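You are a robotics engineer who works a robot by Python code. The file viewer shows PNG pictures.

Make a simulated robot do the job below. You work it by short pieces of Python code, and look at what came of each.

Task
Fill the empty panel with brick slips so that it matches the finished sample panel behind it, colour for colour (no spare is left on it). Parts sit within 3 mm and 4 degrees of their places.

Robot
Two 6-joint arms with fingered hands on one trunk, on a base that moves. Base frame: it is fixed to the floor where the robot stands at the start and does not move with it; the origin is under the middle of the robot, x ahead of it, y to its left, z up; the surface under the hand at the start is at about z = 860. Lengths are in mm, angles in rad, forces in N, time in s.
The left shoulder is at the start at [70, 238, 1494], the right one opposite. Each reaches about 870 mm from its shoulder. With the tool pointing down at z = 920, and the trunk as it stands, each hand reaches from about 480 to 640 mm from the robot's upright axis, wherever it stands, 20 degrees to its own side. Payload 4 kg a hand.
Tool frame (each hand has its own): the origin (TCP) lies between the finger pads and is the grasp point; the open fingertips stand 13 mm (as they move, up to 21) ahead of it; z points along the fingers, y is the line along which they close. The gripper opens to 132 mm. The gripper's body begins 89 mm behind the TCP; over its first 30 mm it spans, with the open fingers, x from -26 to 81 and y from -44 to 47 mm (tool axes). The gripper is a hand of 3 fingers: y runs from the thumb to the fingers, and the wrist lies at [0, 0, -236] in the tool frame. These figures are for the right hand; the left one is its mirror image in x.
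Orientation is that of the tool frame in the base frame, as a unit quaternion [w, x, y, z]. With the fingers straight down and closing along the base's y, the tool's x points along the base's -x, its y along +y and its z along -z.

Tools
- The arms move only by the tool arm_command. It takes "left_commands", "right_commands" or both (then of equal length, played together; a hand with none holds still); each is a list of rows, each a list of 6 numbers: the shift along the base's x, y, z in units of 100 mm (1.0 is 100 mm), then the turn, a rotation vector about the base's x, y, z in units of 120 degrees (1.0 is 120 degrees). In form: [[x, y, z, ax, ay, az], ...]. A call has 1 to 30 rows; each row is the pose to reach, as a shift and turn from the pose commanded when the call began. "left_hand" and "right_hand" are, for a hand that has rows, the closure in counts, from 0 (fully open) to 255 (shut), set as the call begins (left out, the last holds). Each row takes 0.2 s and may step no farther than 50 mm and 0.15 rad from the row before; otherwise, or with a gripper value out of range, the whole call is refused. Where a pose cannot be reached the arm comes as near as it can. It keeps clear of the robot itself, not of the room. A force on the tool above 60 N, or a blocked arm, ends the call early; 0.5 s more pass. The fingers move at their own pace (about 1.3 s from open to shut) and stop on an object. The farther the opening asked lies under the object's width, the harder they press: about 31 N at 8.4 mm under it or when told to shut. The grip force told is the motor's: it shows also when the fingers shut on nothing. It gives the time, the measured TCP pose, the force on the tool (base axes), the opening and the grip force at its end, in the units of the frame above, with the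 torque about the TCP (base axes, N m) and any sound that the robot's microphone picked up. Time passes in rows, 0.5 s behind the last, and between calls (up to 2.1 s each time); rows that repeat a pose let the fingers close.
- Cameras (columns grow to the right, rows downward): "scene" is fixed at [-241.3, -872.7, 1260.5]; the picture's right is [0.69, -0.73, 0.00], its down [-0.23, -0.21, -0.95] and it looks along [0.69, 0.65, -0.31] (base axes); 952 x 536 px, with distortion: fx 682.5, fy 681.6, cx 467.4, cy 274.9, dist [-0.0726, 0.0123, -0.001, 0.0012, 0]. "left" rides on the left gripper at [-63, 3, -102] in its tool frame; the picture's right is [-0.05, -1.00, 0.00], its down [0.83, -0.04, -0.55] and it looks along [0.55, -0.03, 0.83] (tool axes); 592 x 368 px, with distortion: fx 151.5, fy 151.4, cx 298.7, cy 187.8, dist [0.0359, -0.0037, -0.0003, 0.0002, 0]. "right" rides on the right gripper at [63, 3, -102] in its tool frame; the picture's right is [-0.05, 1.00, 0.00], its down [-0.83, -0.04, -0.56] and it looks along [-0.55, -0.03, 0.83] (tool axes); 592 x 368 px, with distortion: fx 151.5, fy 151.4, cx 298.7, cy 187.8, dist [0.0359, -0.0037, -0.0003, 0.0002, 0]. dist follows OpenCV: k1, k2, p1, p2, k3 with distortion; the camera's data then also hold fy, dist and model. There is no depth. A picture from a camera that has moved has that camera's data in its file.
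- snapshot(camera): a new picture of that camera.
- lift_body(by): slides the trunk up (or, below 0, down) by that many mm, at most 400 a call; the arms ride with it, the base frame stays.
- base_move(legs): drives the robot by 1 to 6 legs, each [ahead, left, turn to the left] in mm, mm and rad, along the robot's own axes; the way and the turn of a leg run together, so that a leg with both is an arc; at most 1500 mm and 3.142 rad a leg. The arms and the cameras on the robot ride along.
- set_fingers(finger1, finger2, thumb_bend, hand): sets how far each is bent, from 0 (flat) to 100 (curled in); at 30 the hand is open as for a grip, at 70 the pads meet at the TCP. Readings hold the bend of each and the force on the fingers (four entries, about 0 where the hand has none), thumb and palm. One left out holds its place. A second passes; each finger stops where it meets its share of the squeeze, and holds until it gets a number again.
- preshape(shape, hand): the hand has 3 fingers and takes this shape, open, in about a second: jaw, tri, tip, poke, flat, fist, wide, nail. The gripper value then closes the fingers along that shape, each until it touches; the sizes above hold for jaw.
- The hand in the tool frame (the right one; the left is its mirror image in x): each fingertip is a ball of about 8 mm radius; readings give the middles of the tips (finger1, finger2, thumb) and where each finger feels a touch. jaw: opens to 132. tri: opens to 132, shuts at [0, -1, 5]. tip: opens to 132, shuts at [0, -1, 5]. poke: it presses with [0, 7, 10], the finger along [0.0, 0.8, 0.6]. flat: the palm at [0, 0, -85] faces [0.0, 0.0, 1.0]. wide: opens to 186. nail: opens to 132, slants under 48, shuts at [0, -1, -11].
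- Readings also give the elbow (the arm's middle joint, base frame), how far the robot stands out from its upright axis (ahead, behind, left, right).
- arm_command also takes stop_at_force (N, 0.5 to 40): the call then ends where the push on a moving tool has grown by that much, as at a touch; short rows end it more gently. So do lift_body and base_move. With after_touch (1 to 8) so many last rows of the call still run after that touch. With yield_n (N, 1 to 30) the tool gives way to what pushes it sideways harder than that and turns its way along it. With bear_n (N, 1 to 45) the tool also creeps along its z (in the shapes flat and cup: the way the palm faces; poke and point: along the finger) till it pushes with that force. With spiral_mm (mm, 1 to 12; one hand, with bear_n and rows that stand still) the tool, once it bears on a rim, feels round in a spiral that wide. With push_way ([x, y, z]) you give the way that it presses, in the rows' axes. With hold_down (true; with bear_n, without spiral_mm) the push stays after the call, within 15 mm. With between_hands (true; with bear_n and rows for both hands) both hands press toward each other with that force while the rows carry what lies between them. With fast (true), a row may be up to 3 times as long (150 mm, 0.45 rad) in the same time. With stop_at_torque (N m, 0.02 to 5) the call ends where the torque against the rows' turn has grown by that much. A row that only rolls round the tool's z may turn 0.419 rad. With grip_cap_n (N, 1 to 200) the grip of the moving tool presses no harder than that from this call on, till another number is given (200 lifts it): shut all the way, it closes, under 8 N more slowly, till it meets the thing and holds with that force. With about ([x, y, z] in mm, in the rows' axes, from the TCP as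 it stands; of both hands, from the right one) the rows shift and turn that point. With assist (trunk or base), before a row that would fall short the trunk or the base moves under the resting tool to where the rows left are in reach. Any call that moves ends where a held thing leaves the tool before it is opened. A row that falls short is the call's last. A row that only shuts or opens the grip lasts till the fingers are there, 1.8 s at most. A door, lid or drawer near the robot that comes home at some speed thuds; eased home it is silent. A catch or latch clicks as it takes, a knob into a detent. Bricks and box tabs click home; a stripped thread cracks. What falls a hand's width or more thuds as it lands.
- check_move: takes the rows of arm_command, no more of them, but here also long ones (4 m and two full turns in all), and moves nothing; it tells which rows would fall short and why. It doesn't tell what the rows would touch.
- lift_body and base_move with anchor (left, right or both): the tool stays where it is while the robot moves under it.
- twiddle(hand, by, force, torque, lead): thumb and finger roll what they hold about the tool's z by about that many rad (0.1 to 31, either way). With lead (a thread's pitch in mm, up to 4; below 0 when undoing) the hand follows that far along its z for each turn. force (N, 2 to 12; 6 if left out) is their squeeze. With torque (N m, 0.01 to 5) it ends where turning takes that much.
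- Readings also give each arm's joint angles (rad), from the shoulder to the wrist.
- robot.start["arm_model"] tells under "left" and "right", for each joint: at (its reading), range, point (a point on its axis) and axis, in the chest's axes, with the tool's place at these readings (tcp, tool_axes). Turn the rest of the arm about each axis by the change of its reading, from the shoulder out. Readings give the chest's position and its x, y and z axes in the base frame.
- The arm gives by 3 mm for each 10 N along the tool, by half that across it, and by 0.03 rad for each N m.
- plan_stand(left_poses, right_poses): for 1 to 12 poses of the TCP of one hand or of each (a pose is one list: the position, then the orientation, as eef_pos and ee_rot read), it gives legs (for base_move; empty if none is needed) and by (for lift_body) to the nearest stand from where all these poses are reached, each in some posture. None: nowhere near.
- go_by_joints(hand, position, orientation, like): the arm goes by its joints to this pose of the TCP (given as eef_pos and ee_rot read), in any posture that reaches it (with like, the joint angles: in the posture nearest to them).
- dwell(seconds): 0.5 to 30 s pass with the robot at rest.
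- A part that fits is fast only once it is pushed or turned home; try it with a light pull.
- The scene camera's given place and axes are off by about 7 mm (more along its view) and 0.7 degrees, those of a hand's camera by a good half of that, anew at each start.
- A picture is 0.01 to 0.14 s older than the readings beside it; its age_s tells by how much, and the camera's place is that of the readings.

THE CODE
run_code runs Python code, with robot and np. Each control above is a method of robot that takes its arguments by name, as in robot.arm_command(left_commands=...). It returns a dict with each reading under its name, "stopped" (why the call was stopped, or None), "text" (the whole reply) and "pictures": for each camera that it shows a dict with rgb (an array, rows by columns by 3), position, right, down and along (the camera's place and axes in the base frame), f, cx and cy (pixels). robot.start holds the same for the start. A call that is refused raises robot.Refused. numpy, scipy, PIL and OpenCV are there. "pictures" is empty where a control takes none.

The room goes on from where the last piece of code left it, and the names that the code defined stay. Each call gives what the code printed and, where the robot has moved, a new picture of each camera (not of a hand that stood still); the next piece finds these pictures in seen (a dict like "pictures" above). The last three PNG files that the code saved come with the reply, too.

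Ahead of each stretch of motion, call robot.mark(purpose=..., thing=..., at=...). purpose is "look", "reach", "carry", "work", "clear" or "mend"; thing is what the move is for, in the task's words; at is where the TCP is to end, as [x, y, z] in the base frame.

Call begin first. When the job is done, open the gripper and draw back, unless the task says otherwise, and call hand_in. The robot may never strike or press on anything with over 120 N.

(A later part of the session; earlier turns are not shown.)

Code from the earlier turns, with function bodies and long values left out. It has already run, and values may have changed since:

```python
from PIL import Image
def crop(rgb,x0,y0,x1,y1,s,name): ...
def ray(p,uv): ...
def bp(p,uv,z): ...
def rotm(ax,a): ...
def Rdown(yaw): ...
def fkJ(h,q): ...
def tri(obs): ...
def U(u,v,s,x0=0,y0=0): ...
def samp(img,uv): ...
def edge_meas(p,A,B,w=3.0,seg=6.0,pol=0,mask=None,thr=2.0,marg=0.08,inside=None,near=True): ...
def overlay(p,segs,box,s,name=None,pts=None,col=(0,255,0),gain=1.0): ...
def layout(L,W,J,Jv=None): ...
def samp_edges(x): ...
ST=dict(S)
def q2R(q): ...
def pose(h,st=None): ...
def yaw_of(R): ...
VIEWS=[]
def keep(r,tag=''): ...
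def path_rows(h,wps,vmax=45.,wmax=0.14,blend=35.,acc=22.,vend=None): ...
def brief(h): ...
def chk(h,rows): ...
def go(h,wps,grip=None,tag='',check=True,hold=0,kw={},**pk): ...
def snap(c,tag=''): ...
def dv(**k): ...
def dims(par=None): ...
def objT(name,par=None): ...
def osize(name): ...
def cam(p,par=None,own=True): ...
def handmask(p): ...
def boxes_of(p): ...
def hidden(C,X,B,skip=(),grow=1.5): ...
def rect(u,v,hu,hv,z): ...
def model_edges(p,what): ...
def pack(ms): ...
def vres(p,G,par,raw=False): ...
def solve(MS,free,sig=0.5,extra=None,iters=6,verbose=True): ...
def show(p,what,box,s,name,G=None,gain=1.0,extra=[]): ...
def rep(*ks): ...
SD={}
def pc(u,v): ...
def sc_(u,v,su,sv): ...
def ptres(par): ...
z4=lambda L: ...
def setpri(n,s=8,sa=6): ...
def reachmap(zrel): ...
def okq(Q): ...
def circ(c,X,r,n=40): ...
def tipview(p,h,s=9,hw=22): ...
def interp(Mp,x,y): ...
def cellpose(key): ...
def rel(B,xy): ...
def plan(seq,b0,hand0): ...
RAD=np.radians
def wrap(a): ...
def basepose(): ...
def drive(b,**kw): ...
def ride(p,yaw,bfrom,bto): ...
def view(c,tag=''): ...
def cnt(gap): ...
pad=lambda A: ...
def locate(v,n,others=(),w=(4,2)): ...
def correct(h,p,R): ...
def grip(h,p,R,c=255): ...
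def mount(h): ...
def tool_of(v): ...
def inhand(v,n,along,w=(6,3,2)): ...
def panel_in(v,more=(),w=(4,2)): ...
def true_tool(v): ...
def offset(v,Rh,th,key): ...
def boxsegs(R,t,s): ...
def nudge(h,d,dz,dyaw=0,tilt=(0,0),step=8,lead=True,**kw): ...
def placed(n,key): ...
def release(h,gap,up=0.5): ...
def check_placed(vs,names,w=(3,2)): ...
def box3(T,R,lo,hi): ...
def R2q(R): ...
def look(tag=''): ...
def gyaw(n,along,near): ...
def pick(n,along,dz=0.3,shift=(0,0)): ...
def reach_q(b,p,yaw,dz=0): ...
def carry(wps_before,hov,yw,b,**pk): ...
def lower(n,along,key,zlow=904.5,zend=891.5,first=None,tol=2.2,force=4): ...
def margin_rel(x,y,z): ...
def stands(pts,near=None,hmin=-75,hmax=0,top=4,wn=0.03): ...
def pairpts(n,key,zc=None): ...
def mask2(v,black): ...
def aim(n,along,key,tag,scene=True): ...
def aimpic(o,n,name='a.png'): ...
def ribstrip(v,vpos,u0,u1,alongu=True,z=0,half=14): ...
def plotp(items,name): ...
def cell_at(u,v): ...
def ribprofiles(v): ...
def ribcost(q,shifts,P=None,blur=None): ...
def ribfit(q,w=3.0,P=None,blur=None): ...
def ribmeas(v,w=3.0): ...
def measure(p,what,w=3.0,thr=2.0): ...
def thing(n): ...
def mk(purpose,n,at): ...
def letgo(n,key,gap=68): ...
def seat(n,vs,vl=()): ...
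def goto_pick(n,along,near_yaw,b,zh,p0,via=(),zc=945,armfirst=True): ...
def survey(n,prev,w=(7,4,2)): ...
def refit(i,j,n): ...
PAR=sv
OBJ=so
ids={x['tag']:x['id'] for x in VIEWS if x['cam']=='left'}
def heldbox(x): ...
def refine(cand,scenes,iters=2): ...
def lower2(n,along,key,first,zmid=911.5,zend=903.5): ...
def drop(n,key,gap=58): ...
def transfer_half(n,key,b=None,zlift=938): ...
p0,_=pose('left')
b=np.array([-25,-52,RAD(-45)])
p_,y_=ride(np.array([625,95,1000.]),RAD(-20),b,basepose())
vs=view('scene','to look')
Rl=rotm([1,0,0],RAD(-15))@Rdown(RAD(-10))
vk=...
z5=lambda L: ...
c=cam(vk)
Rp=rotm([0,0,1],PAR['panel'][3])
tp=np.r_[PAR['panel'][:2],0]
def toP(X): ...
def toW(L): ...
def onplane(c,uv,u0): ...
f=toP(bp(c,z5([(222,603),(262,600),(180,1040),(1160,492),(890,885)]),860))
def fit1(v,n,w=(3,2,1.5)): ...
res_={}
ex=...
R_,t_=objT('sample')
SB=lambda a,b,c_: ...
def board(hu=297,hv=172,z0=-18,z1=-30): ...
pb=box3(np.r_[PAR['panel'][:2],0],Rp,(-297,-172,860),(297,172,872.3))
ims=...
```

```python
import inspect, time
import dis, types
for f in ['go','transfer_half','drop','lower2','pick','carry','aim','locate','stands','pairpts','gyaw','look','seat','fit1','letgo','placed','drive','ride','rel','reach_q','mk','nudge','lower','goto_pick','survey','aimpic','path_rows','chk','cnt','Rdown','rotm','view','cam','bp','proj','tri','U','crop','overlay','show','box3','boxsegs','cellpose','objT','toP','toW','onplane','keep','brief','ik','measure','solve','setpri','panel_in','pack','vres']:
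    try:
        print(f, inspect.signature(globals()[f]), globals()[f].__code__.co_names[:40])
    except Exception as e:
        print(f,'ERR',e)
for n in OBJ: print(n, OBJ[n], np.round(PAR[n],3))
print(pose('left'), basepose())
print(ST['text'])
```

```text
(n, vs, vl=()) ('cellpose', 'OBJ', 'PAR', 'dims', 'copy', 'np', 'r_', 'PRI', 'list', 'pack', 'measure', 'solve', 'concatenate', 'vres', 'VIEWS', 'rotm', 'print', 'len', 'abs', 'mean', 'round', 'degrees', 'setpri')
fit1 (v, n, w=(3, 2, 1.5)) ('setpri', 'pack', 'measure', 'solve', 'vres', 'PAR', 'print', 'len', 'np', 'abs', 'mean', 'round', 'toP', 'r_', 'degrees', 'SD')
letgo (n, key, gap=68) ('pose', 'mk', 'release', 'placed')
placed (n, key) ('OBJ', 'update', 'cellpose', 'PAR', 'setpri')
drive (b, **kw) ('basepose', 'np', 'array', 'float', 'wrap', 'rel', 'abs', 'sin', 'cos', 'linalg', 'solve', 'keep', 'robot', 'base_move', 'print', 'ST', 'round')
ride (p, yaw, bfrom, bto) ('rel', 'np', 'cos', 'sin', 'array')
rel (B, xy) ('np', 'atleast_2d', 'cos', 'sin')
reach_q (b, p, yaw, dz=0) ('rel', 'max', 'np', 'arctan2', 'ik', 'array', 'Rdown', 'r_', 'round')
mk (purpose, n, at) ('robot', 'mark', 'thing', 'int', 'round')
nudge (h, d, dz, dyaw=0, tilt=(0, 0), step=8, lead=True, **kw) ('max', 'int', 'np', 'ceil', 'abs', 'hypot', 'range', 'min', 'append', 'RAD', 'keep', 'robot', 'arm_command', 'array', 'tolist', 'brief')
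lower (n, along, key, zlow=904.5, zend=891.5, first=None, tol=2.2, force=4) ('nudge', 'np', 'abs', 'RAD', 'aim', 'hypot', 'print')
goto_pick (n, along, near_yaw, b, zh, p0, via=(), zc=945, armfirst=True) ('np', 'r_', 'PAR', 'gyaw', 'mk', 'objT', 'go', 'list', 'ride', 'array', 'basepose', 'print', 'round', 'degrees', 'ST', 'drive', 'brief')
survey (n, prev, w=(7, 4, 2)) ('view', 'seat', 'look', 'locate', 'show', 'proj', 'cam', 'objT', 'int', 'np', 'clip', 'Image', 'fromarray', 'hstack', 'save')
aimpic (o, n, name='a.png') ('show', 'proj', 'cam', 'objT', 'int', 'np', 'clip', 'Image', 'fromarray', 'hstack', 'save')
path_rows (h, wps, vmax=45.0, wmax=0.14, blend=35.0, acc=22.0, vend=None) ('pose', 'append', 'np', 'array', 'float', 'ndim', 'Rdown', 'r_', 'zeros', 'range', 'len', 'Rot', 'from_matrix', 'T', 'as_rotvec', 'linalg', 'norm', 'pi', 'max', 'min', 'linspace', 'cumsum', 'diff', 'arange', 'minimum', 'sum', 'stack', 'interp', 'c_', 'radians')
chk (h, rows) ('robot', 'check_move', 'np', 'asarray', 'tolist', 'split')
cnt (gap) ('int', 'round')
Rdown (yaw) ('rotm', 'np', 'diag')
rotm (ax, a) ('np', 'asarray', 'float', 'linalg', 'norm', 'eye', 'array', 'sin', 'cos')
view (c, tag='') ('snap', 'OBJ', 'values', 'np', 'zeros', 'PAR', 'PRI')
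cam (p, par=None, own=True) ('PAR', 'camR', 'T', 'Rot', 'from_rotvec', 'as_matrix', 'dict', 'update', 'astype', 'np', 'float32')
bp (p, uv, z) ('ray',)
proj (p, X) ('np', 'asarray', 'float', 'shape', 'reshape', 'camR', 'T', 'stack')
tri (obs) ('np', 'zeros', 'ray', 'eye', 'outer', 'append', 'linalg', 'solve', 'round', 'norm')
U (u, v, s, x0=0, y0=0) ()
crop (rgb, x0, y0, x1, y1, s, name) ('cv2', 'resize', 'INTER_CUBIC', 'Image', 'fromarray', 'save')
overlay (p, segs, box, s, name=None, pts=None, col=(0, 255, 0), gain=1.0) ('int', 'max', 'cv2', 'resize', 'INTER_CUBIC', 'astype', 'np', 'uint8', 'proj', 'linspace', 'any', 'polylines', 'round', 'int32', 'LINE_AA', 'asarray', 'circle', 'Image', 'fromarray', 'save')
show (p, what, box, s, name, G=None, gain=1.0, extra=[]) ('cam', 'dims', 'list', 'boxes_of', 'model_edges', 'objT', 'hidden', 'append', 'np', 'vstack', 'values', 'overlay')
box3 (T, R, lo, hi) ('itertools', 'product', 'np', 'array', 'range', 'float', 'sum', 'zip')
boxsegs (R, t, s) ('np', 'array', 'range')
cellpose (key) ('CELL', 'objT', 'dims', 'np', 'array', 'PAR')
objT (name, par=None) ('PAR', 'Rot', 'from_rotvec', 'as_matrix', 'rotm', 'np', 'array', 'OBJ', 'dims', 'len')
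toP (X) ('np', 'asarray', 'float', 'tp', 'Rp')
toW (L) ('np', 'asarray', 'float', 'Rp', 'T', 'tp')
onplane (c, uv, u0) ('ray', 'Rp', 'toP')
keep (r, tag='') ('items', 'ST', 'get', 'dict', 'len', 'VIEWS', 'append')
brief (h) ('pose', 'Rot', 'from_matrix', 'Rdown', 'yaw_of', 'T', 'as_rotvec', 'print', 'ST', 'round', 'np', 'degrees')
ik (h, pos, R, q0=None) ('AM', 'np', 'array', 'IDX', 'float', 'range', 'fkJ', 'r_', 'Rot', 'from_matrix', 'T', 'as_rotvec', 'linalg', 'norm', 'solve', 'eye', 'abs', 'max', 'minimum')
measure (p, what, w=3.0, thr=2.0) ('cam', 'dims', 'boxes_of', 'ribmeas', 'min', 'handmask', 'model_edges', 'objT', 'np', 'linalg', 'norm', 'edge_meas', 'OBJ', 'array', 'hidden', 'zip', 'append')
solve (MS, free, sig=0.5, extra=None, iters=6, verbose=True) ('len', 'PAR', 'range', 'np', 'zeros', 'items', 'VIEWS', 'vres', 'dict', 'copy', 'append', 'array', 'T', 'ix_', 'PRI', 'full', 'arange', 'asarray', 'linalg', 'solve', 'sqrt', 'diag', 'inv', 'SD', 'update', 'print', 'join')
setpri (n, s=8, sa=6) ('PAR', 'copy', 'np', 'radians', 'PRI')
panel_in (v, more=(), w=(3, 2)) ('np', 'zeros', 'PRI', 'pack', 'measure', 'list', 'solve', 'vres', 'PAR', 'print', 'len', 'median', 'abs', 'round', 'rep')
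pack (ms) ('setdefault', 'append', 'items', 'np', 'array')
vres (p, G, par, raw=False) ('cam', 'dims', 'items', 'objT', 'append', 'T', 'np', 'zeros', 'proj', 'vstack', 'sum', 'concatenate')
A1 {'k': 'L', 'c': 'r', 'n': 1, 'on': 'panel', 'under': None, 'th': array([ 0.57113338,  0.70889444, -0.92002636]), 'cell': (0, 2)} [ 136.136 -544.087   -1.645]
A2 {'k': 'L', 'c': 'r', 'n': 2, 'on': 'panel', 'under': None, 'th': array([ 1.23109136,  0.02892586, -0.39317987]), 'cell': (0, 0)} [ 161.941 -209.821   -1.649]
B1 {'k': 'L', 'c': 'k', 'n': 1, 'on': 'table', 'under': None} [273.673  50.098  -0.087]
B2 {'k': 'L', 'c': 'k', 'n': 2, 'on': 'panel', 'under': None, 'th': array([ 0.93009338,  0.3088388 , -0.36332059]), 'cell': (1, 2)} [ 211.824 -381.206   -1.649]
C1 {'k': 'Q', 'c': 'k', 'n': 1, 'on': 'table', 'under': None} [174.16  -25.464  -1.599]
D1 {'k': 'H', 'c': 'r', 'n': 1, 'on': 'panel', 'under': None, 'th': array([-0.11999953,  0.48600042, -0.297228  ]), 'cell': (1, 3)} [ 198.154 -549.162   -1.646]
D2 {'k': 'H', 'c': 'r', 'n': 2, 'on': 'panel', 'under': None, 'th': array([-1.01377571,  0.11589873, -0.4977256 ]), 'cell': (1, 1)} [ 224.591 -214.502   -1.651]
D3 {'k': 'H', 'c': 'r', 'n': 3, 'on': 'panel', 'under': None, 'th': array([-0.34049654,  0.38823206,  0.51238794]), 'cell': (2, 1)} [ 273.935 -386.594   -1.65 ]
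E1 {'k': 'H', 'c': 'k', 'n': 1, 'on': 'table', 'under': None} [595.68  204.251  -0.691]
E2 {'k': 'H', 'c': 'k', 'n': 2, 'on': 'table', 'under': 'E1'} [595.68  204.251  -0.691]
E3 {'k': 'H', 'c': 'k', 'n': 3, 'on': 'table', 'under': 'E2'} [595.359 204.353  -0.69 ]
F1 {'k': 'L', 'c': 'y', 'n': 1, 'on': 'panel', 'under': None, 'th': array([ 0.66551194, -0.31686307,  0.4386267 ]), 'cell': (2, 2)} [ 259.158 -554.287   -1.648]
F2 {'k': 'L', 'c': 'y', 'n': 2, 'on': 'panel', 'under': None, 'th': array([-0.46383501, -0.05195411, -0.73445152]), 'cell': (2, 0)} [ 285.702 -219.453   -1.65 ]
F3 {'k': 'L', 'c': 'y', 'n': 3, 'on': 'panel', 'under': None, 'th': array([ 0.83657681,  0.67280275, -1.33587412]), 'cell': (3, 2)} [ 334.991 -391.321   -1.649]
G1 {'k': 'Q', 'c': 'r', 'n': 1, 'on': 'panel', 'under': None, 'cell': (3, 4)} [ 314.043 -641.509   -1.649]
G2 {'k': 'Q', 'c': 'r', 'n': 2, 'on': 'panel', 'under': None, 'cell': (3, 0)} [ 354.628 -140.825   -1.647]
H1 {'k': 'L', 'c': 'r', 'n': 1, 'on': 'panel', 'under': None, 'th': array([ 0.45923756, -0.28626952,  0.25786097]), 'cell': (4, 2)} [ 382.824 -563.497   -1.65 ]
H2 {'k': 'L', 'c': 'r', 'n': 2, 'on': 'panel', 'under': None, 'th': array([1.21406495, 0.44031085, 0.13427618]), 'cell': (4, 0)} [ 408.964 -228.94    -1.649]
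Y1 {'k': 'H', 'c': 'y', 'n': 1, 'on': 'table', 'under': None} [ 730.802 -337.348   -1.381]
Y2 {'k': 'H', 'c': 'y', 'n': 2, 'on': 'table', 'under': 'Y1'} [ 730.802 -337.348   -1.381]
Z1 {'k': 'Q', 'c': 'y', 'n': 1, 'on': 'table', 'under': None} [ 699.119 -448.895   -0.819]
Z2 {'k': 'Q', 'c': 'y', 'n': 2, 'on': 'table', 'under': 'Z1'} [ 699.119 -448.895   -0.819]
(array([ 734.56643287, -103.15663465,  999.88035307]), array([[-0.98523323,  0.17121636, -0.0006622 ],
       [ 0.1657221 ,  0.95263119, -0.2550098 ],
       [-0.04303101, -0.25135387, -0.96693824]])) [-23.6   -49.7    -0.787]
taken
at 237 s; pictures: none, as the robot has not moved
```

```python
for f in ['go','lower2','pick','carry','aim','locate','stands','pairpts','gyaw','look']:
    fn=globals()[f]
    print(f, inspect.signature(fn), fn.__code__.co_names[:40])
vs=view('scene','ctx')
Image.fromarray(vs['rgb']).save('a.png')
vl=view('left','ctx')
crop(vl['rgb'],0,0,592,368,2,'b.png')
```

```text
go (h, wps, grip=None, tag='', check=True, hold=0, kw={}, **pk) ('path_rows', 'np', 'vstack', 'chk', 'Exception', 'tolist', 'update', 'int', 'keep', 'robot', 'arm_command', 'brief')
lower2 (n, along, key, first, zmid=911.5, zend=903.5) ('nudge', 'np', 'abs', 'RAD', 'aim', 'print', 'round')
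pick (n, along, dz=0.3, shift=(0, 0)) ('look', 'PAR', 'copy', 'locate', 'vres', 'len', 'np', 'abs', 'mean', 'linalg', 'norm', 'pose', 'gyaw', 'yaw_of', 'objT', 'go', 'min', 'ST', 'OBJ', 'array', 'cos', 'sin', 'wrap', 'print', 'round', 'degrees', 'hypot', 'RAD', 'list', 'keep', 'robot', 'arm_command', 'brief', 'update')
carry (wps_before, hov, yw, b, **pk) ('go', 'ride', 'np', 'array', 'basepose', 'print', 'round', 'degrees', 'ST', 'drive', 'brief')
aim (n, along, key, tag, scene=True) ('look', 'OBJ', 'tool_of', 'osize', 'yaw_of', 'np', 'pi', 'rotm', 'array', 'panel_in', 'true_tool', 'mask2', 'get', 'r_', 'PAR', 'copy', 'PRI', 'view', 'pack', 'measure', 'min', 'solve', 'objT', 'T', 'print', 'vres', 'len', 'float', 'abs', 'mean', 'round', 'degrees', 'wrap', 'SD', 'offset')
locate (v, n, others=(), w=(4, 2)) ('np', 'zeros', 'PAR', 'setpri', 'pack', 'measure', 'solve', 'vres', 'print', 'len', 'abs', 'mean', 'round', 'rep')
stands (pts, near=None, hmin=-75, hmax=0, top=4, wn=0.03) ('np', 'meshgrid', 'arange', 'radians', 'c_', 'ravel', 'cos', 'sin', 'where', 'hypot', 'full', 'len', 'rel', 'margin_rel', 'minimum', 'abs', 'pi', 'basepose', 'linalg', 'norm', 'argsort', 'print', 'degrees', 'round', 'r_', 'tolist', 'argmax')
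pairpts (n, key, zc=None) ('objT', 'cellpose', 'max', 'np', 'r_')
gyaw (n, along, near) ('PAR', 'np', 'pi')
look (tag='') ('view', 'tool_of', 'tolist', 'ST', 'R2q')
at 237 s; pictures: a.png, b.png
```

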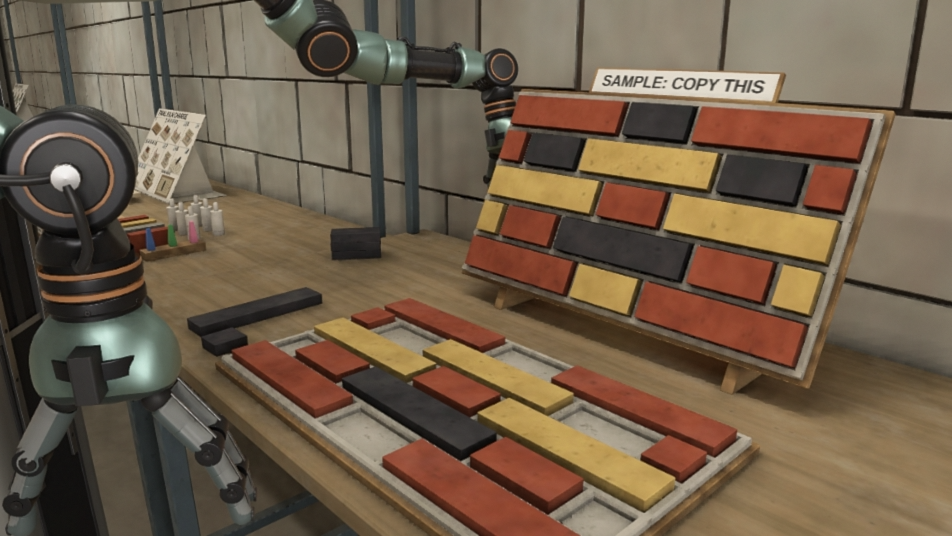

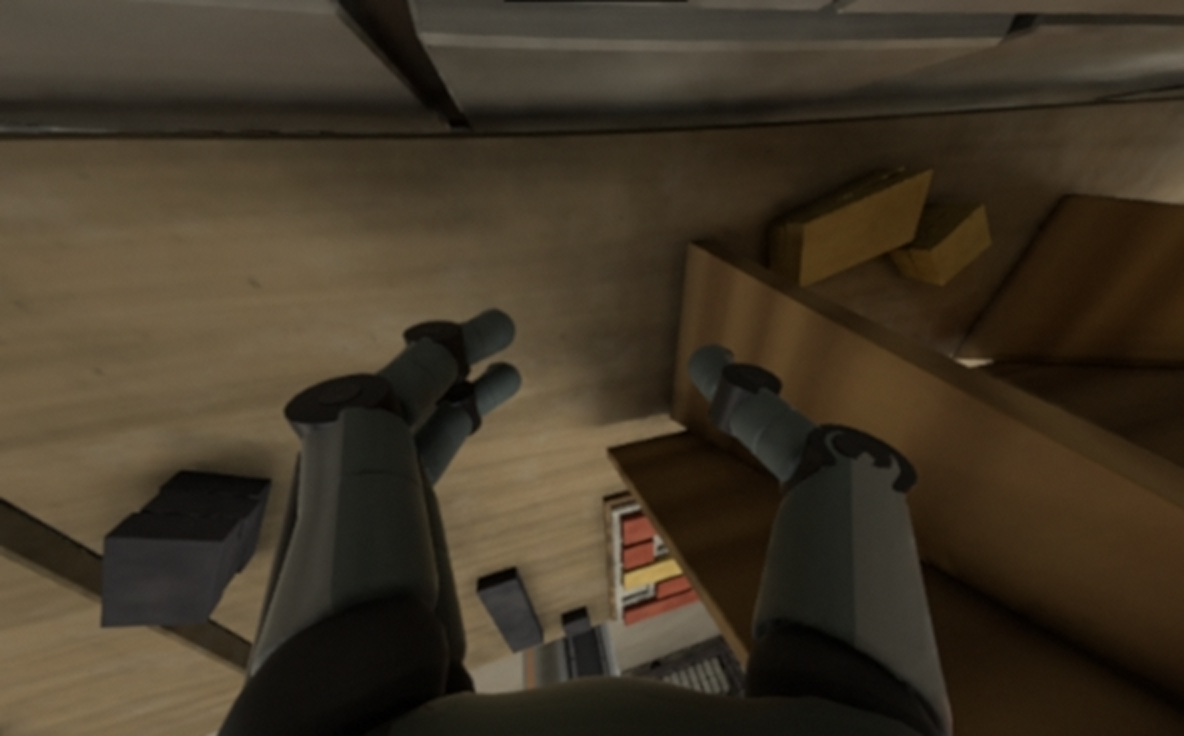

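```python
for n,key in [('E3',(3,1)),('E2',(4,1)),('E1',(3,3))]:
    print(n,key,np.round(cellpose(key),2))
    pts=pairpts(n,key); print(np.round(pts,1))
    print(stands(pts,near=basepose()))
print(ST.keys())
print(ST['left_joint_pos'] if 'left_joint_pos' in ST else '')
```

```text
E3 (3, 1) [ 348.38 -223.98   -1.65]
[[ 595.4  204.4  913.9]
 [ 595.4  204.4  958.9]
 [ 533.6   97.3  958.9]
 [ 471.9   -9.8  958.9]
 [ 410.1 -116.9  958.9]
 [ 348.4 -224.   935. ]
 [ 348.4 -224.   893. ]]
[-110.   10.] -55.0 margin 42.0 [[245.0, 689.0], [455.0, 241.0]]
[-120.   20.] -55.0 margin 42.0 [[259.0, 692.0], [469.0, 244.0]]
[-120.   10.] -55.0 margin 40.0 [[251.0, 697.0], [460.0, 249.0]]
[-120.   30.] -55.0 margin 39.0 [[267.0, 686.0], [477.0, 238.0]]
[-110.           10.           -0.95993109]
E2 (4, 1) [ 396.88 -396.36   -1.65]
[[ 595.7  204.3  895.9]
 [ 595.7  204.3  940.9]
 [ 546.    54.1  940.9]
 [ 496.3  -96.1  940.9]
 [ 446.6 -246.2  940.9]
 [ 396.9 -396.4  935. ]
 [ 396.9 -396.4  893. ]]
[-100.  -90.] -50.0 margin 3.0 [[222.0, 722.0], [554.0, 184.0]]
[-100. -100.] -50.0 margin 3.0 [[214.0, 728.0], [546.0, 190.0]]
[-110.  -70.] -50.0 margin 2.0 [[244.0, 717.0], [576.0, 179.0]]
[-120.  -50.] -55.0 margin 2.0 [[202.0, 732.0], [580.0, 225.0]]
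[-100.          -90.           -0.87266463]
E1 (3, 3) [ 321.77 -558.93   -1.65]
[[ 595.7  204.3  877.9]
 [ 595.7  204.3  940. ]
 [ 527.2   13.5  940. ]
 [ 458.7 -177.3  940. ]
 [ 390.2 -368.1  940. ]
 [ 321.8 -558.9  935. ]
 [ 321.8 -558.9  893. ]]
[-120. -120.] -55.0 margin -57.0 [[145.0, 772.0], [613.0, 110.0]]
[-110. -160.] -50.0 margin -59.0 [[175.0, 775.0], [583.0, 74.0]]
[-100. -110.] -55.0 margin -60.0 [[142.0, 750.0], [610.0, 88.0]]
[-100. -180.] -50.0 margin -60.0 [[153.0, 780.0], [561.0, 80.0]]
[-120.         -120.           -0.95993109]
dict_keys(['stopped', 'text', 't', 'left_eef_pos', 'left_ee_rot', 'left_force', 'left_torque', 'left_finger_gap', 'left_grasp_force', 'left_shape', 'left_bend', 'left_finger forces', 'left_fingertips', 'left_joint angles', 'left_elbow', 'right_eef_pos', 'right_ee_rot', 'right_force', 'right_torque', 'right_finger_gap', 'right_grasp_force', 'right_shape', 'right_bend', 'right_finger forces', 'right_fingertips', 'right_joint angles', 'right_elbow', 'trunk travel left (down, up)', 'robot x, y, heading', 'stands out', 'chest position', 'chest axes', 'pictures', 'arm_model', "right joints allow a turn about the tool's z of", 'taken', "left joints allow a turn about the tool's z of", 'left_mean force', 'left_touch', 'right_mean force', 'stopped in row 6 (left hand)', 'stopped in row 4 (left hand)', 'stopped in row 5 (left hand)'])
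at 237 s; pictures: none, as the robot has not moved
```

```python
def ptsat(key): 
    c=cellpose(key); return [np.r_[c[:2],935.],np.r_[c[:2],893.]]
for key in [(3,3),(4,1)]:
    print(key); b=stands(np.array(ptsat(key)),near=basepose(),wn=0.25)
    c=cellpose(key); print(reach_q(b,np.r_[c[:2],893.],c[2]))
print(reach_q(basepose(),np.r_[595.4,204.4,905.],-0.69), reach_q(basepose(),np.r_[595.4,204.4,964.],-0.69))
print(ST['stands out'], ST['left_joint angles'], ST['left_elbow'], ST['trunk travel left (down, up)'])
print(pose('right')[0])
p0,R0=pose('left')
rows=path_rows('left',[((722,15,1000),RAD(-10)),((595.4,204.4,964),-0.69)],blend=50)
print(len(rows),chk('left',rows))
```

```text
(3, 3)
[-100. -140.] -70.0 margin 49.0 [[538.0, 253.0], [538.0, 253.0]]
[-130. -170.] -65.0 margin 44.0 [[543.0, 245.0], [543.0, 245.0]]
[ -90. -150.] -70.0 margin 45.0 [[525.0, 247.0], [525.0, 247.0]]
[-130. -180.] -65.0 margin 47.0 [[534.0, 249.0], [534.0, 249.0]]
(array([538., 253.]), array([ 0.46,  0.03,  0.  ,  0.91,  0.03, -1.37,  1.12]), np.float64(0.0))
(4, 1)
[-70. -80.] -60.0 margin 45.0 [[507.0, 246.0], [507.0, 246.0]]
[-100. -120.] -55.0 margin 47.0 [[511.0, 249.0], [511.0, 249.0]]
[ -90. -130.] -55.0 margin 45.0 [[497.0, 246.0], [497.0, 246.0]]
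[-110. -110.] -55.0 margin 48.0 [[525.0, 251.0], [525.0, 251.0]]
(array([507., 246.]), array([ 0.33,  0.02,  0.  ,  1.1 ,  0.02, -1.43,  0.96]), np.float64(0.0))
(array([257., 618.]), array([-0.42,  1.  ,  0.  ,  1.23,  1.16, -1.  ,  1.33]), np.float64(0.2)) (array([257., 618.]), array([-0.73,  1.33,  0.  ,  1.44,  1.45, -0.82,  1.49]), np.float64(0.1))
[623.0, 262.0, 601.0, 515.0] [0.586, 0.578, 0.0, 0.798, 0.719, -1.381, 1.758] [441.6, 64.5, 1285.0] [-937.0, 3.0]
[-111.9 -448.9  960.4]
9 every row is in reach
at 237 s; pictures: scene
```

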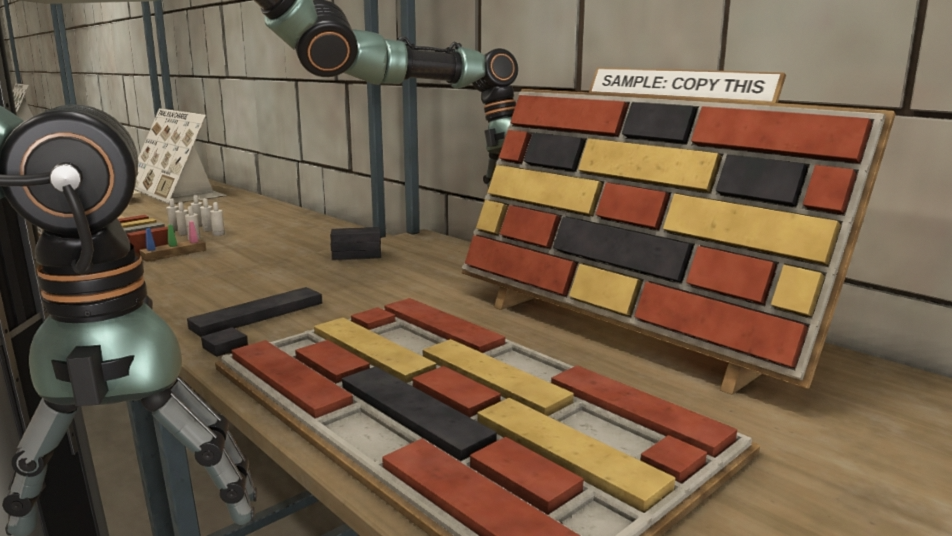

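```python
mk('reach','E3',[595,204,905])
go('left',[((720,15,1000),RAD(-12)),((595.4,204.4,964),-0.69)],grip=cnt(67),blend=50,kw={})
v=look('over E3'); locate(v,'E3',w=(7,4,2))
show(v,['E3'],(150,60,450,300),3,'a.png')
```

```text
left t=239.7 pos [595.3 206.7 965. ] yaw -39.41 tilt [-0.19 -0.18] F [-0.1, 0.0, 0.4] T [0.0, 0.0, 0.01] gap 67.6 grip 0.0 base [-23.6, -49.7, -0.787] stopped None
locate E3 24 mean res 0.08
E3 [596.69, 205.61, -39.47] +- [0.38, 0.32, 0.32]
at 240 s; pictures: scene, left, a.png
```

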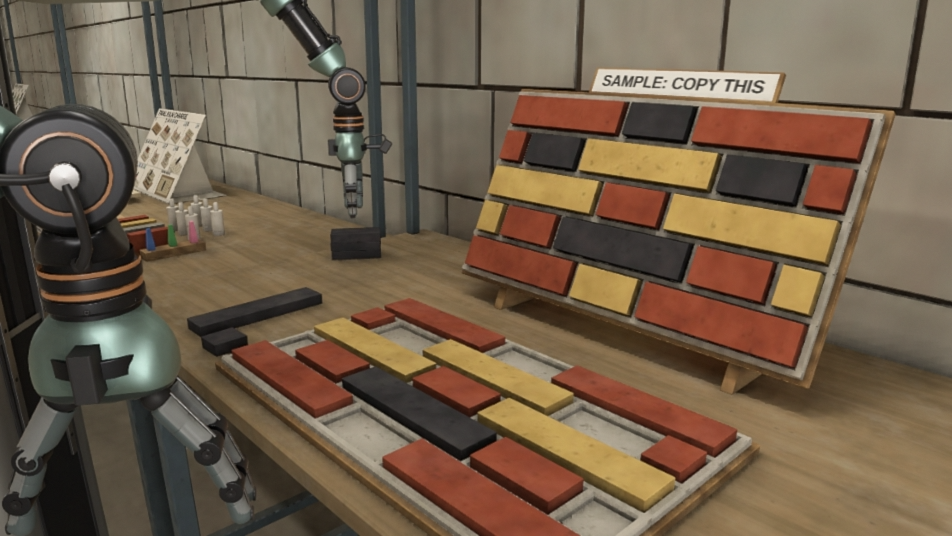

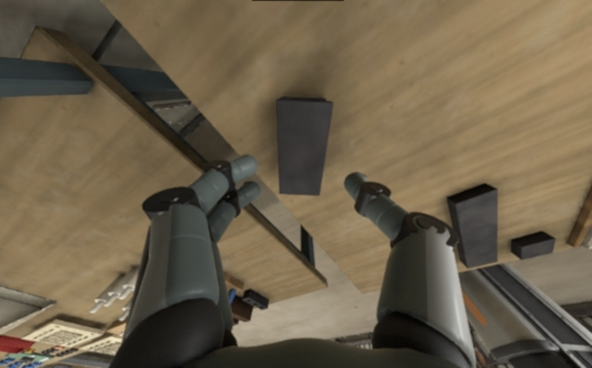

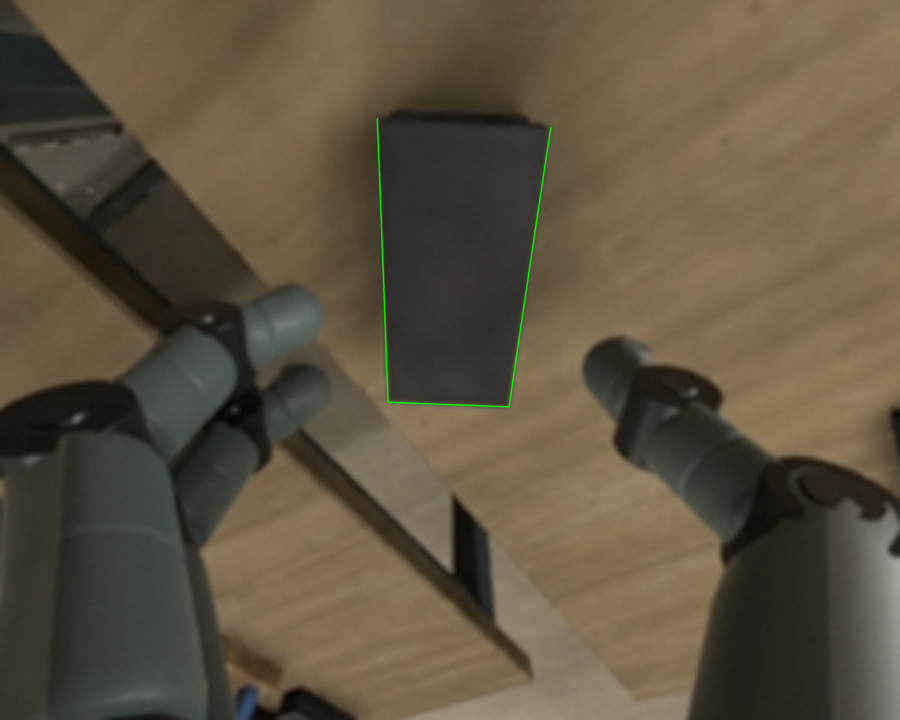

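```python
def standfor(xy,relxy,hdeg):
    h=RAD(hdeg); c,s=np.cos(h),np.sin(h)
    return np.array([xy[0]-(c*relxy[0]-s*relxy[1]), xy[1]-(s*relxy[0]+c*relxy[1]), h])
cp=cellpose((3,3)); b=standfor(cp,(390,260),-70); print(b, reach_q(b,np.r_[cp[:2],893.],cp[2]))
pp=ride(np.r_[cp[:2],927.],cp[2],b,basepose()); print(pp, toP(pp[0]))
assert toP(pp[0])[1]<190
o=transfer_half('E3',(3,3),b)
aimpic(o,'E3')
print(o[3],np.degrees(o[4]))
```

```text
[ -55.9422466  -281.377411     -1.22173048] (array([390., 260.]), array([-0.06,  0.07,  0.  ,  1.58,  0.07, -1.52,  1.14]), np.float64(0.0))
(array([ 435.87157113, -142.3599985 ,  927.        ]), np.float64(-1.2153410081412672)) [-256.29416864  142.75992664  927.        ]
locate E3 24 mean res 0.08
E3 [596.67, 205.62, -39.47] +- [0.38, 0.32, 0.32]
left t=241.4 pos [596.3 204.  916. ] yaw -39.52 tilt [-0.28  0.22] F [-0.1, 0.2, 0.0] T [0.0, -0.02, 0.0] gap 67.6 grip 0.0 base [-23.6, -49.7, -0.787] stopped None
locate E3 31 mean res 0.23
E3 [595.52, 205.47, -39.39] +- [0.3, 0.26, 0.26]
left to go [-2.   1.4 -0.9] 0.1
left t=242.6 pos [595.3 204.5 914.3] yaw -39.52 tilt [-0.28  0.22] F [-0.1, 0.2, -0.1] T [0.01, -0.02, 0.06] gap 45.1 grip 28.0 base [-23.6, -49.7, -0.787] stopped None
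arm first to [ 436. -142.  927.] -70.0
left t=246.0 pos [ 437.1 -144.5  927.5] yaw -69.80 tilt [-0.2  -0.28] F [-0.6, 0.3, -2.2] T [0.0, -0.03, -0.01] gap 44.0 grip 31.1 base [-23.6, -49.7, -0.787] stopped None
base [-62.0, -285.9, -1.227] wanted [ -55.942 -281.377   -1.222] t 248.4 None
left t=248.4 pos [ 321.2 -565.7  927.7] yaw -94.78 tilt [-0.01 -0.16] F [-0.3, 0.3, -1.7] T [-0.02, -0.02, -0.04] gap 44.0 grip 30.8 base [-62.0, -285.9, -1.227] stopped None
panel 253 med 0.26 v164 [-0.02, -0.07, -0.03, -0.03, -0.14, -0.71] +- [0.05, 0.03, 0.04, 0.17, 0.17, 0.12]
held E3 [(26, 0.56), (13, 0.16)] in tool [-0.68  0.81 -1.01] yaw -1.04 sd [0.22 0.27 0.31] [0.32 0.67 0.4 ]
to go: xy [-0.36  7.11] yaw 1.24 tilt [0.32 0.07] slip top z 928.1
left t=249.5 pos [ 320.8 -559.7  912.2] yaw -93.73 tilt [-0.01 -0.16] F [0.1, 0.7, -3.1] T [0.01, 0.0, 0.01] gap 44.0 grip 31.1 base [-61.9, -285.7, -1.227] stopped None
panel 240 med 0.31 v166 [-0.06, -0.06, -0.01, 0.5, -0.86, 0.03] +- [0.05, 0.03, 0.04, 0.14, 0.2, 0.12]
held E3 [(22, 0.19), (16, 0.3)] in tool [-0.45  1.13 -0.54] yaw -0.1 sd [0.18 0.34 0.28] [0.27 0.63 0.36]
to go: xy [-1.42  0.49] yaw -0.67 tilt [ 0.15 -0.08] slip top z 912.3
left t=250.6 pos [ 320.  -558.4  902.6] yaw -94.30 tilt [ 0.07 -0.25] F [0.6, -0.5, -1.7] T [-0.03, 0.01, -0.02] gap 44.0 grip 30.6 base [-61.9, -285.8, -1.227] stopped None
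panel 233 med 0.35 v168 [-0.05, -0.1, -0.06, -0.42, -0.55, 0.14] +- [0.05, 0.03, 0.05, 0.13, 0.2, 0.11]
held E3 [(23, 0.08), (16, 0.32)] in tool [-0.42  1.18 -0.54] yaw -0.14 sd [0.16 0.32 0.27] [0.24 0.64 0.34]
to go: xy [ 0.3  -0.24] yaw -0.13 tilt [ 0.09 -0.12] slip top z 904.2
tool z 903.6
[ 0.29630484 -0.23898582] -0.12589324396961116
at 251 s; pictures: scene, right, left, a.png
```

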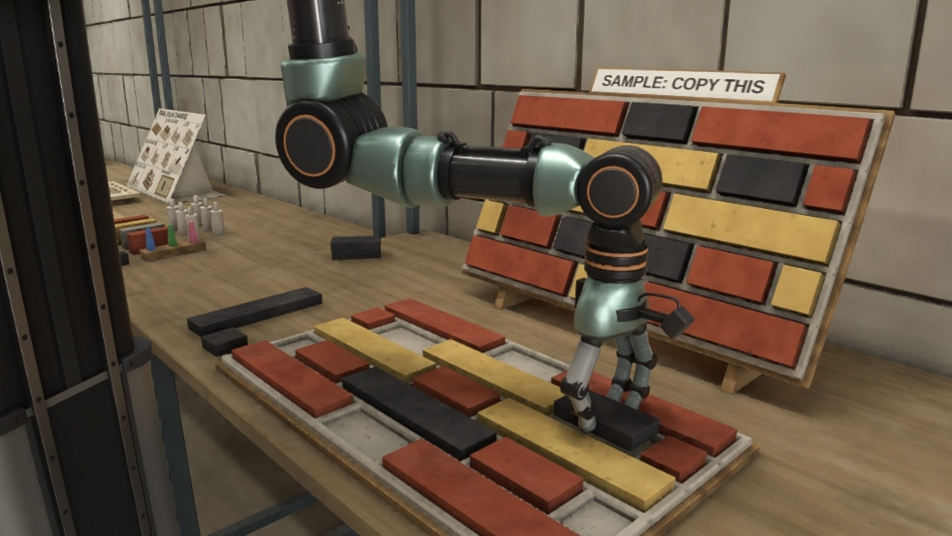

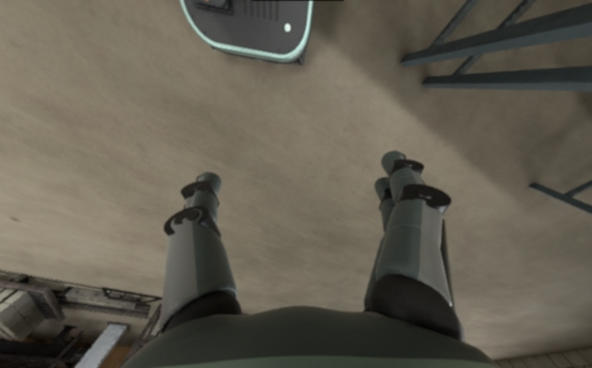

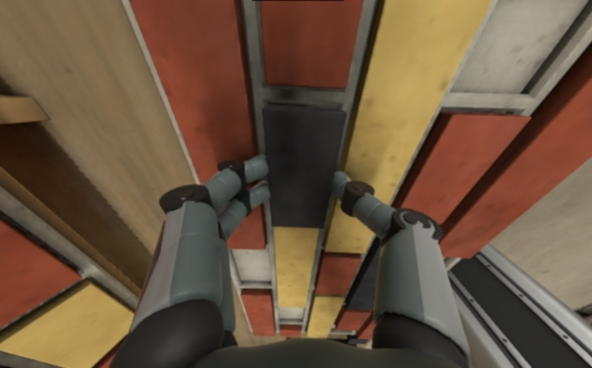

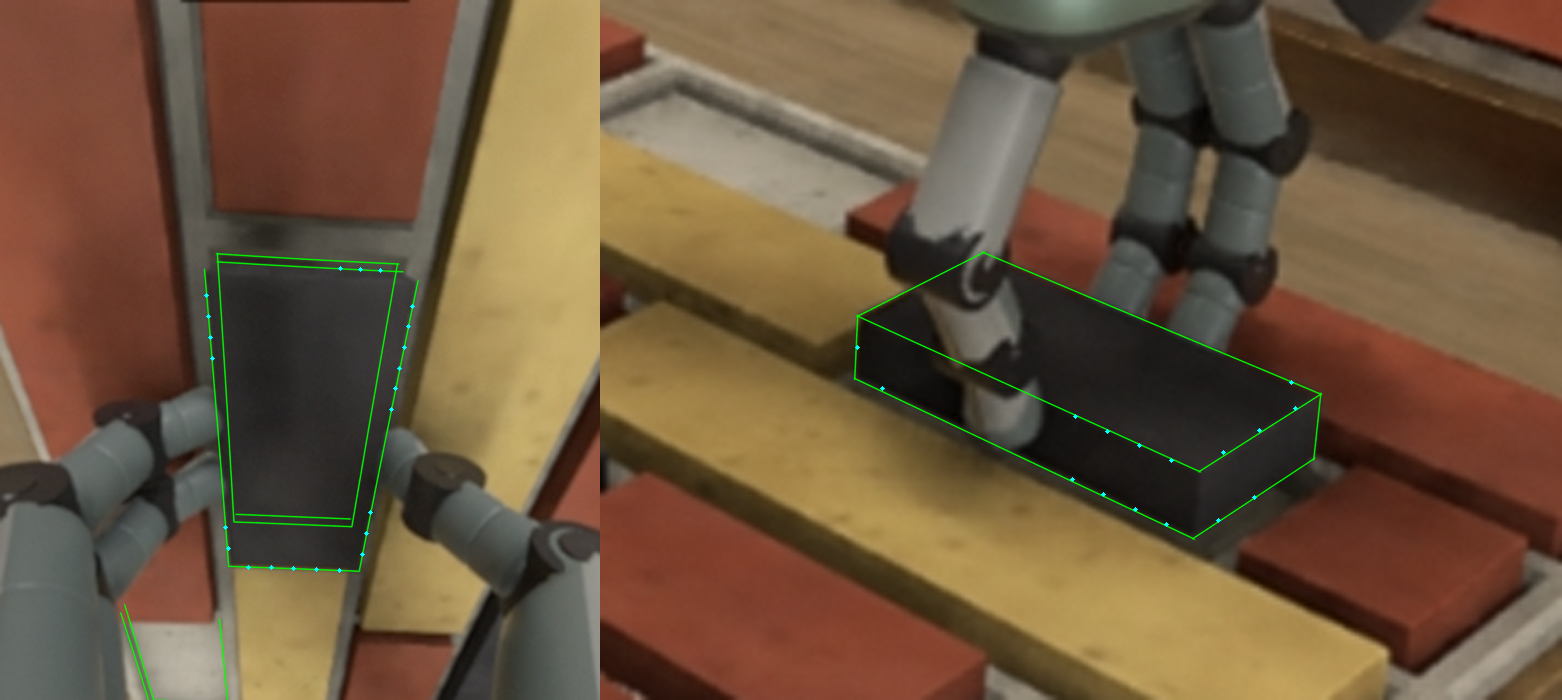

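```python
drop('E3',(3,3))
```

```text
left t=252.0 pos [ 319.8 -558.2  903. ] yaw -94.30 tilt [-0.09 -0.24] F [-0.9, 0.3, 1.5] T [-0.04, -0.06, 0.02] gap 58.3 grip 0.0 base [-62.0, -285.8, -1.227] stopped None
panel 242 med 0.41 v170 [-0.05, -0.1, -0.06, -0.31, -0.63, 0.13] +- [0.05, 0.03, 0.05, 0.14, 0.2, 0.11]
seat E3 (3, 3) n 32 res 0.17 along/across [ 0.1 -0.5] dz 0.4 yaw,roll,pitch [-0.6  0.3  0.4]
at 252 s; pictures: scene, left
```

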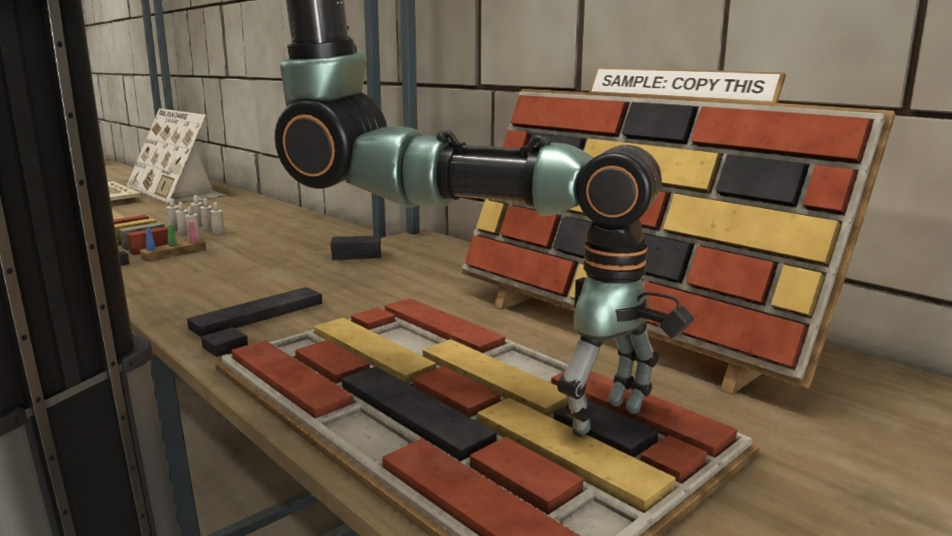

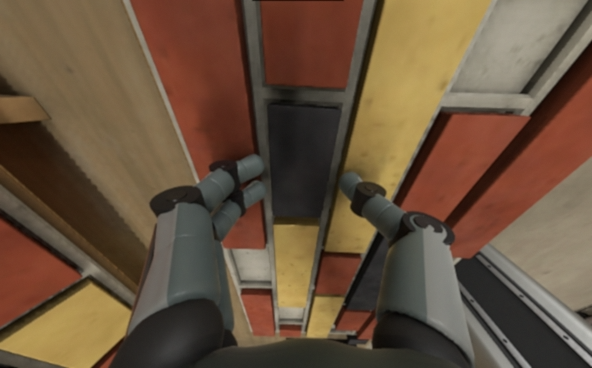

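```python
p0,R0=pose('left')
mk('clear','E3',[p0[0],p0[1],940])
go('left',[(np.r_[p0[:2],940],None)])
PAR['E2']=np.array([595.5,205.5,-0.688]); PAR['E1']=PAR['E2'].copy()
mk('reach','E2',[595,205,896])
drive([-110,10,RAD(-55)]); brief('left')
go('left',[((595.5,205.0,947),-0.688)],grip=cnt(67))
v=look('over E2'); locate(v,'E2',w=(7,4,2))
show(v,['E2'],(150,60,450,300),3,'a.png')
```

```text
left t=252.9 pos [ 319.9 -557.2  939.9] yaw -94.30 tilt [-0.09 -0.24] F [0.4, 1.1, 0.1] T [-0.03, 0.0, 0.0] gap 58.5 grip 0.2 base [-61.9, -285.8, -1.227] stopped None
base [-103.6, 12.8, -0.958] wanted [-110.     10.     -0.96] t 255.2 None
left t=255.2 pos [ 335.3 -157.3  939. ] yaw -79.13 tilt [ 0.25 -0.06] F [-0.5, -0.8, -0.9] T [0.01, -0.04, -0.03] gap 58.5 grip 0.1 base [-103.6, 12.8, -0.958] stopped None
left t=258.1 pos [593.5 208.6 947.5] yaw -39.52 tilt [-0.15 -0.07] F [-0.2, 0.6, 0.1] T [0.01, 0.02, -0.03] gap 65.8 grip 0.1 base [-103.7, 13.3, -0.958] stopped None
locate E2 26 mean res 0.31
E2 [594.47, 205.47, -41.51] +- [0.36, 0.33, 0.4]
at 258 s; pictures: scene, right, left, a.png
```

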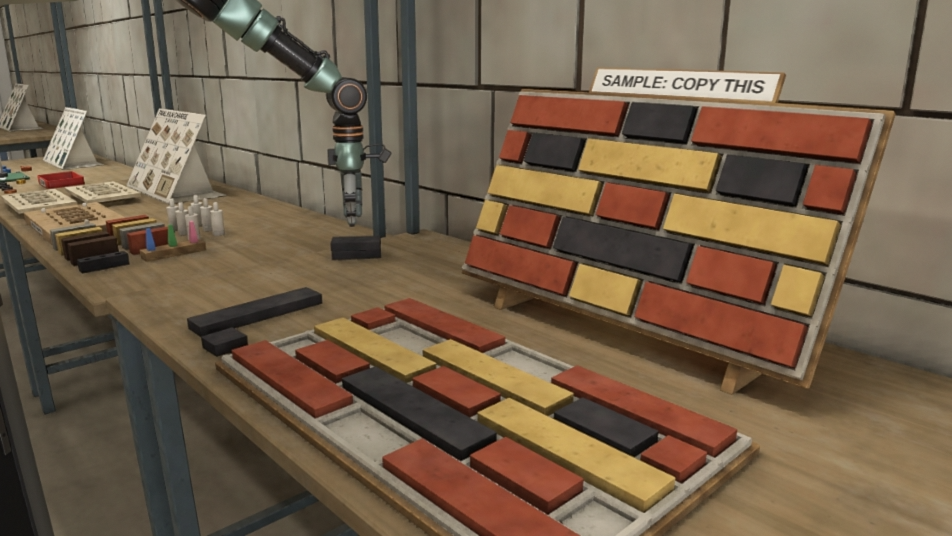

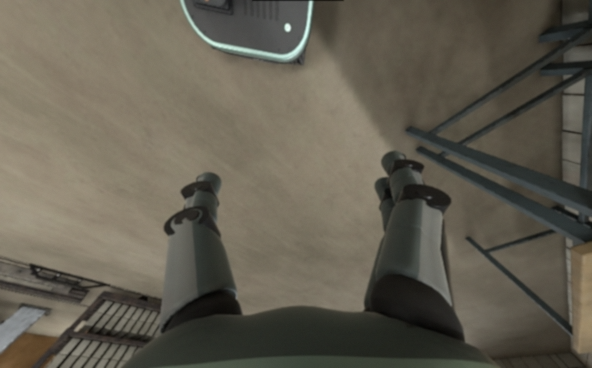

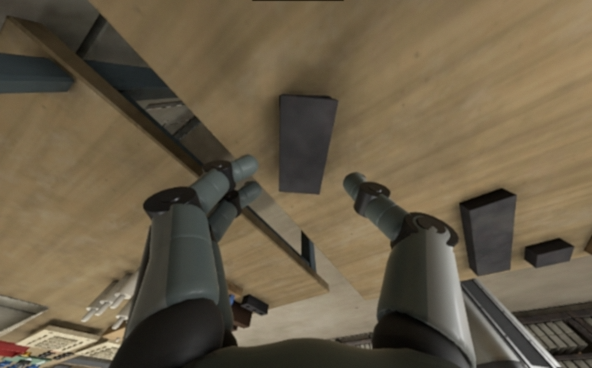

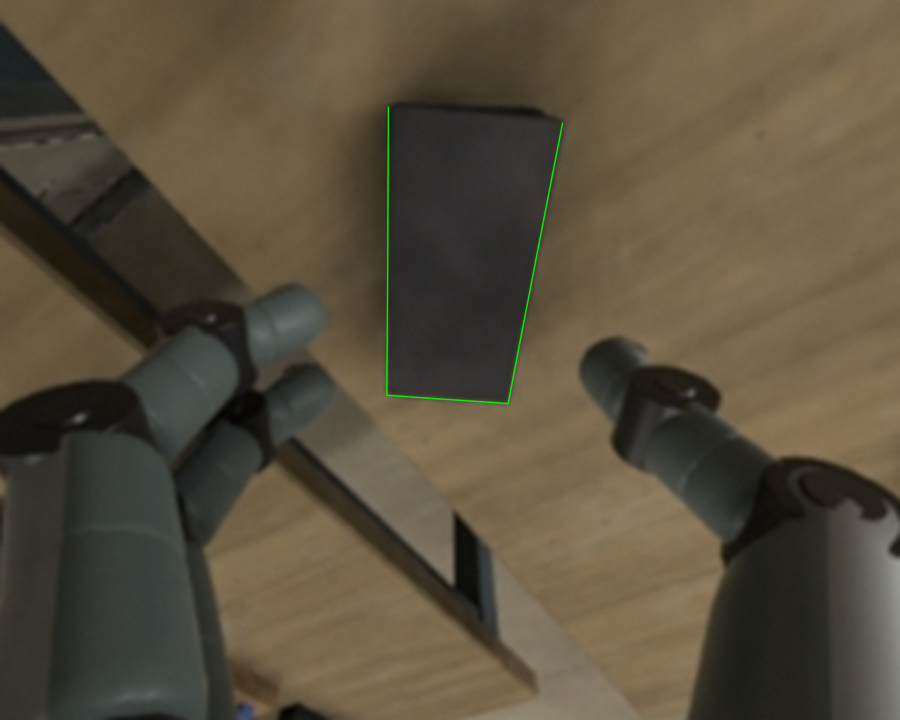

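```python
o=transfer_half('E2',(3,1),None)
aimpic(o,'E2')
print(o[3],np.degrees(o[4]))
if np.hypot(*o[3])<1.5 and abs(o[4])<RAD(1): drop('E2',(3,1))
```

```text
locate E2 26 mean res 0.31
E2 [594.47, 205.43, -41.54] +- [0.36, 0.33, 0.41]
left t=259.9 pos [597.  203.5 897.6] yaw -41.58 tilt [-0.66 -0.12] F [-0.1, -0.4, 0.0] T [0.01, -0.02, -0.02] gap 65.8 grip 0.1 base [-103.7, 13.3, -0.958] stopped None
locate E2 31 mean res 0.41
E2 [594.51, 206.74, -41.98] +- [0.3, 0.28, 0.31]
left to go [-1.4  2.  -2.2] -0.5
left t=261.1 pos [594.9 205.  894.9] yaw -42.09 tilt [-0.66 -0.12] F [1.4, -0.3, -0.2] T [0.01, -0.04, 0.0] gap 44.8 grip 31.4 base [-103.7, 13.3, -0.958] stopped None
left t=264.9 pos [ 348.8 -222.7  924.4] yaw -94.62 tilt [ 0.06 -0.41] F [0.3, -0.2, -1.5] T [-0.01, -0.02, -0.01] gap 44.6 grip 31.0 base [-103.7, 13.3, -0.958] stopped None
panel 206 med 0.2 v175 [-0.02, -0.03, 0.01, 0.08, 0.69, -1.05] +- [0.05, 0.03, 0.06, 0.15, 0.39, 0.1]
held E2 [(19, 0.17), (12, 0.42)] in tool [-1.36  0.89 -1.72] yaw 0.24 sd [0.33 0.23 0.37] [0.52 0.71 0.48]
to go: xy [-0.41  0.37] yaw -0.34 tilt [-0.46  0.1 ] slip top z 925.7
left t=265.6 pos [ 347.4 -222.3  911.8] yaw -94.62 tilt [ 0.06 -0.41] F [-0.1, 0.4, -1.6] T [-0.01, 0.02, -0.01] gap 44.6 grip 31.3 base [-103.7, 13.3, -0.958] stopped None
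panel 210 med 0.22 v177 [0.01, -0.07, -0.01, 0.56, -0.32, -0.43] +- [0.05, 0.03, 0.06, 0.14, 0.4, 0.09]
held E2 [(28, 0.15), (13, 0.31)] in tool [-1.41  0.85 -1.48] yaw -0.01 sd [0.18 0.25 0.28] [0.27 0.71 0.39]
to go: xy [-0.87 -0.82] yaw -0.06 tilt [-0.8   0.22] slip top z 913.1
left t=267.1 pos [ 346.7 -224.7  903.2] yaw -94.62 tilt [ 0.06 -0.41] F [-0.1, -0.3, -2.0] T [-0.02, 0.02, 0.06] gap 44.6 grip 30.8 base [-103.7, 13.3, -0.958] stopped None
panel 238 med 0.22 v179 [-0.02, -0.06, 0.03, -0.22, -0.46, 0.01] +- [0.05, 0.03, 0.05, 0.12, 0.17, 0.09]
held E2 [(31, 0.12), (13, 0.43)] in tool [-1.99  0.81 -1.7 ] yaw -0.07 sd [0.17 0.22 0.27] [0.25 0.72 0.39]
to go: xy [0.96 1.73] yaw -0.04 tilt [-1.16  0.14] slip top z 904.9
tool z 903.2
[0.95873305 1.72500623] -0.04457743954983664
at 267 s; pictures: scene, left, a.png
```

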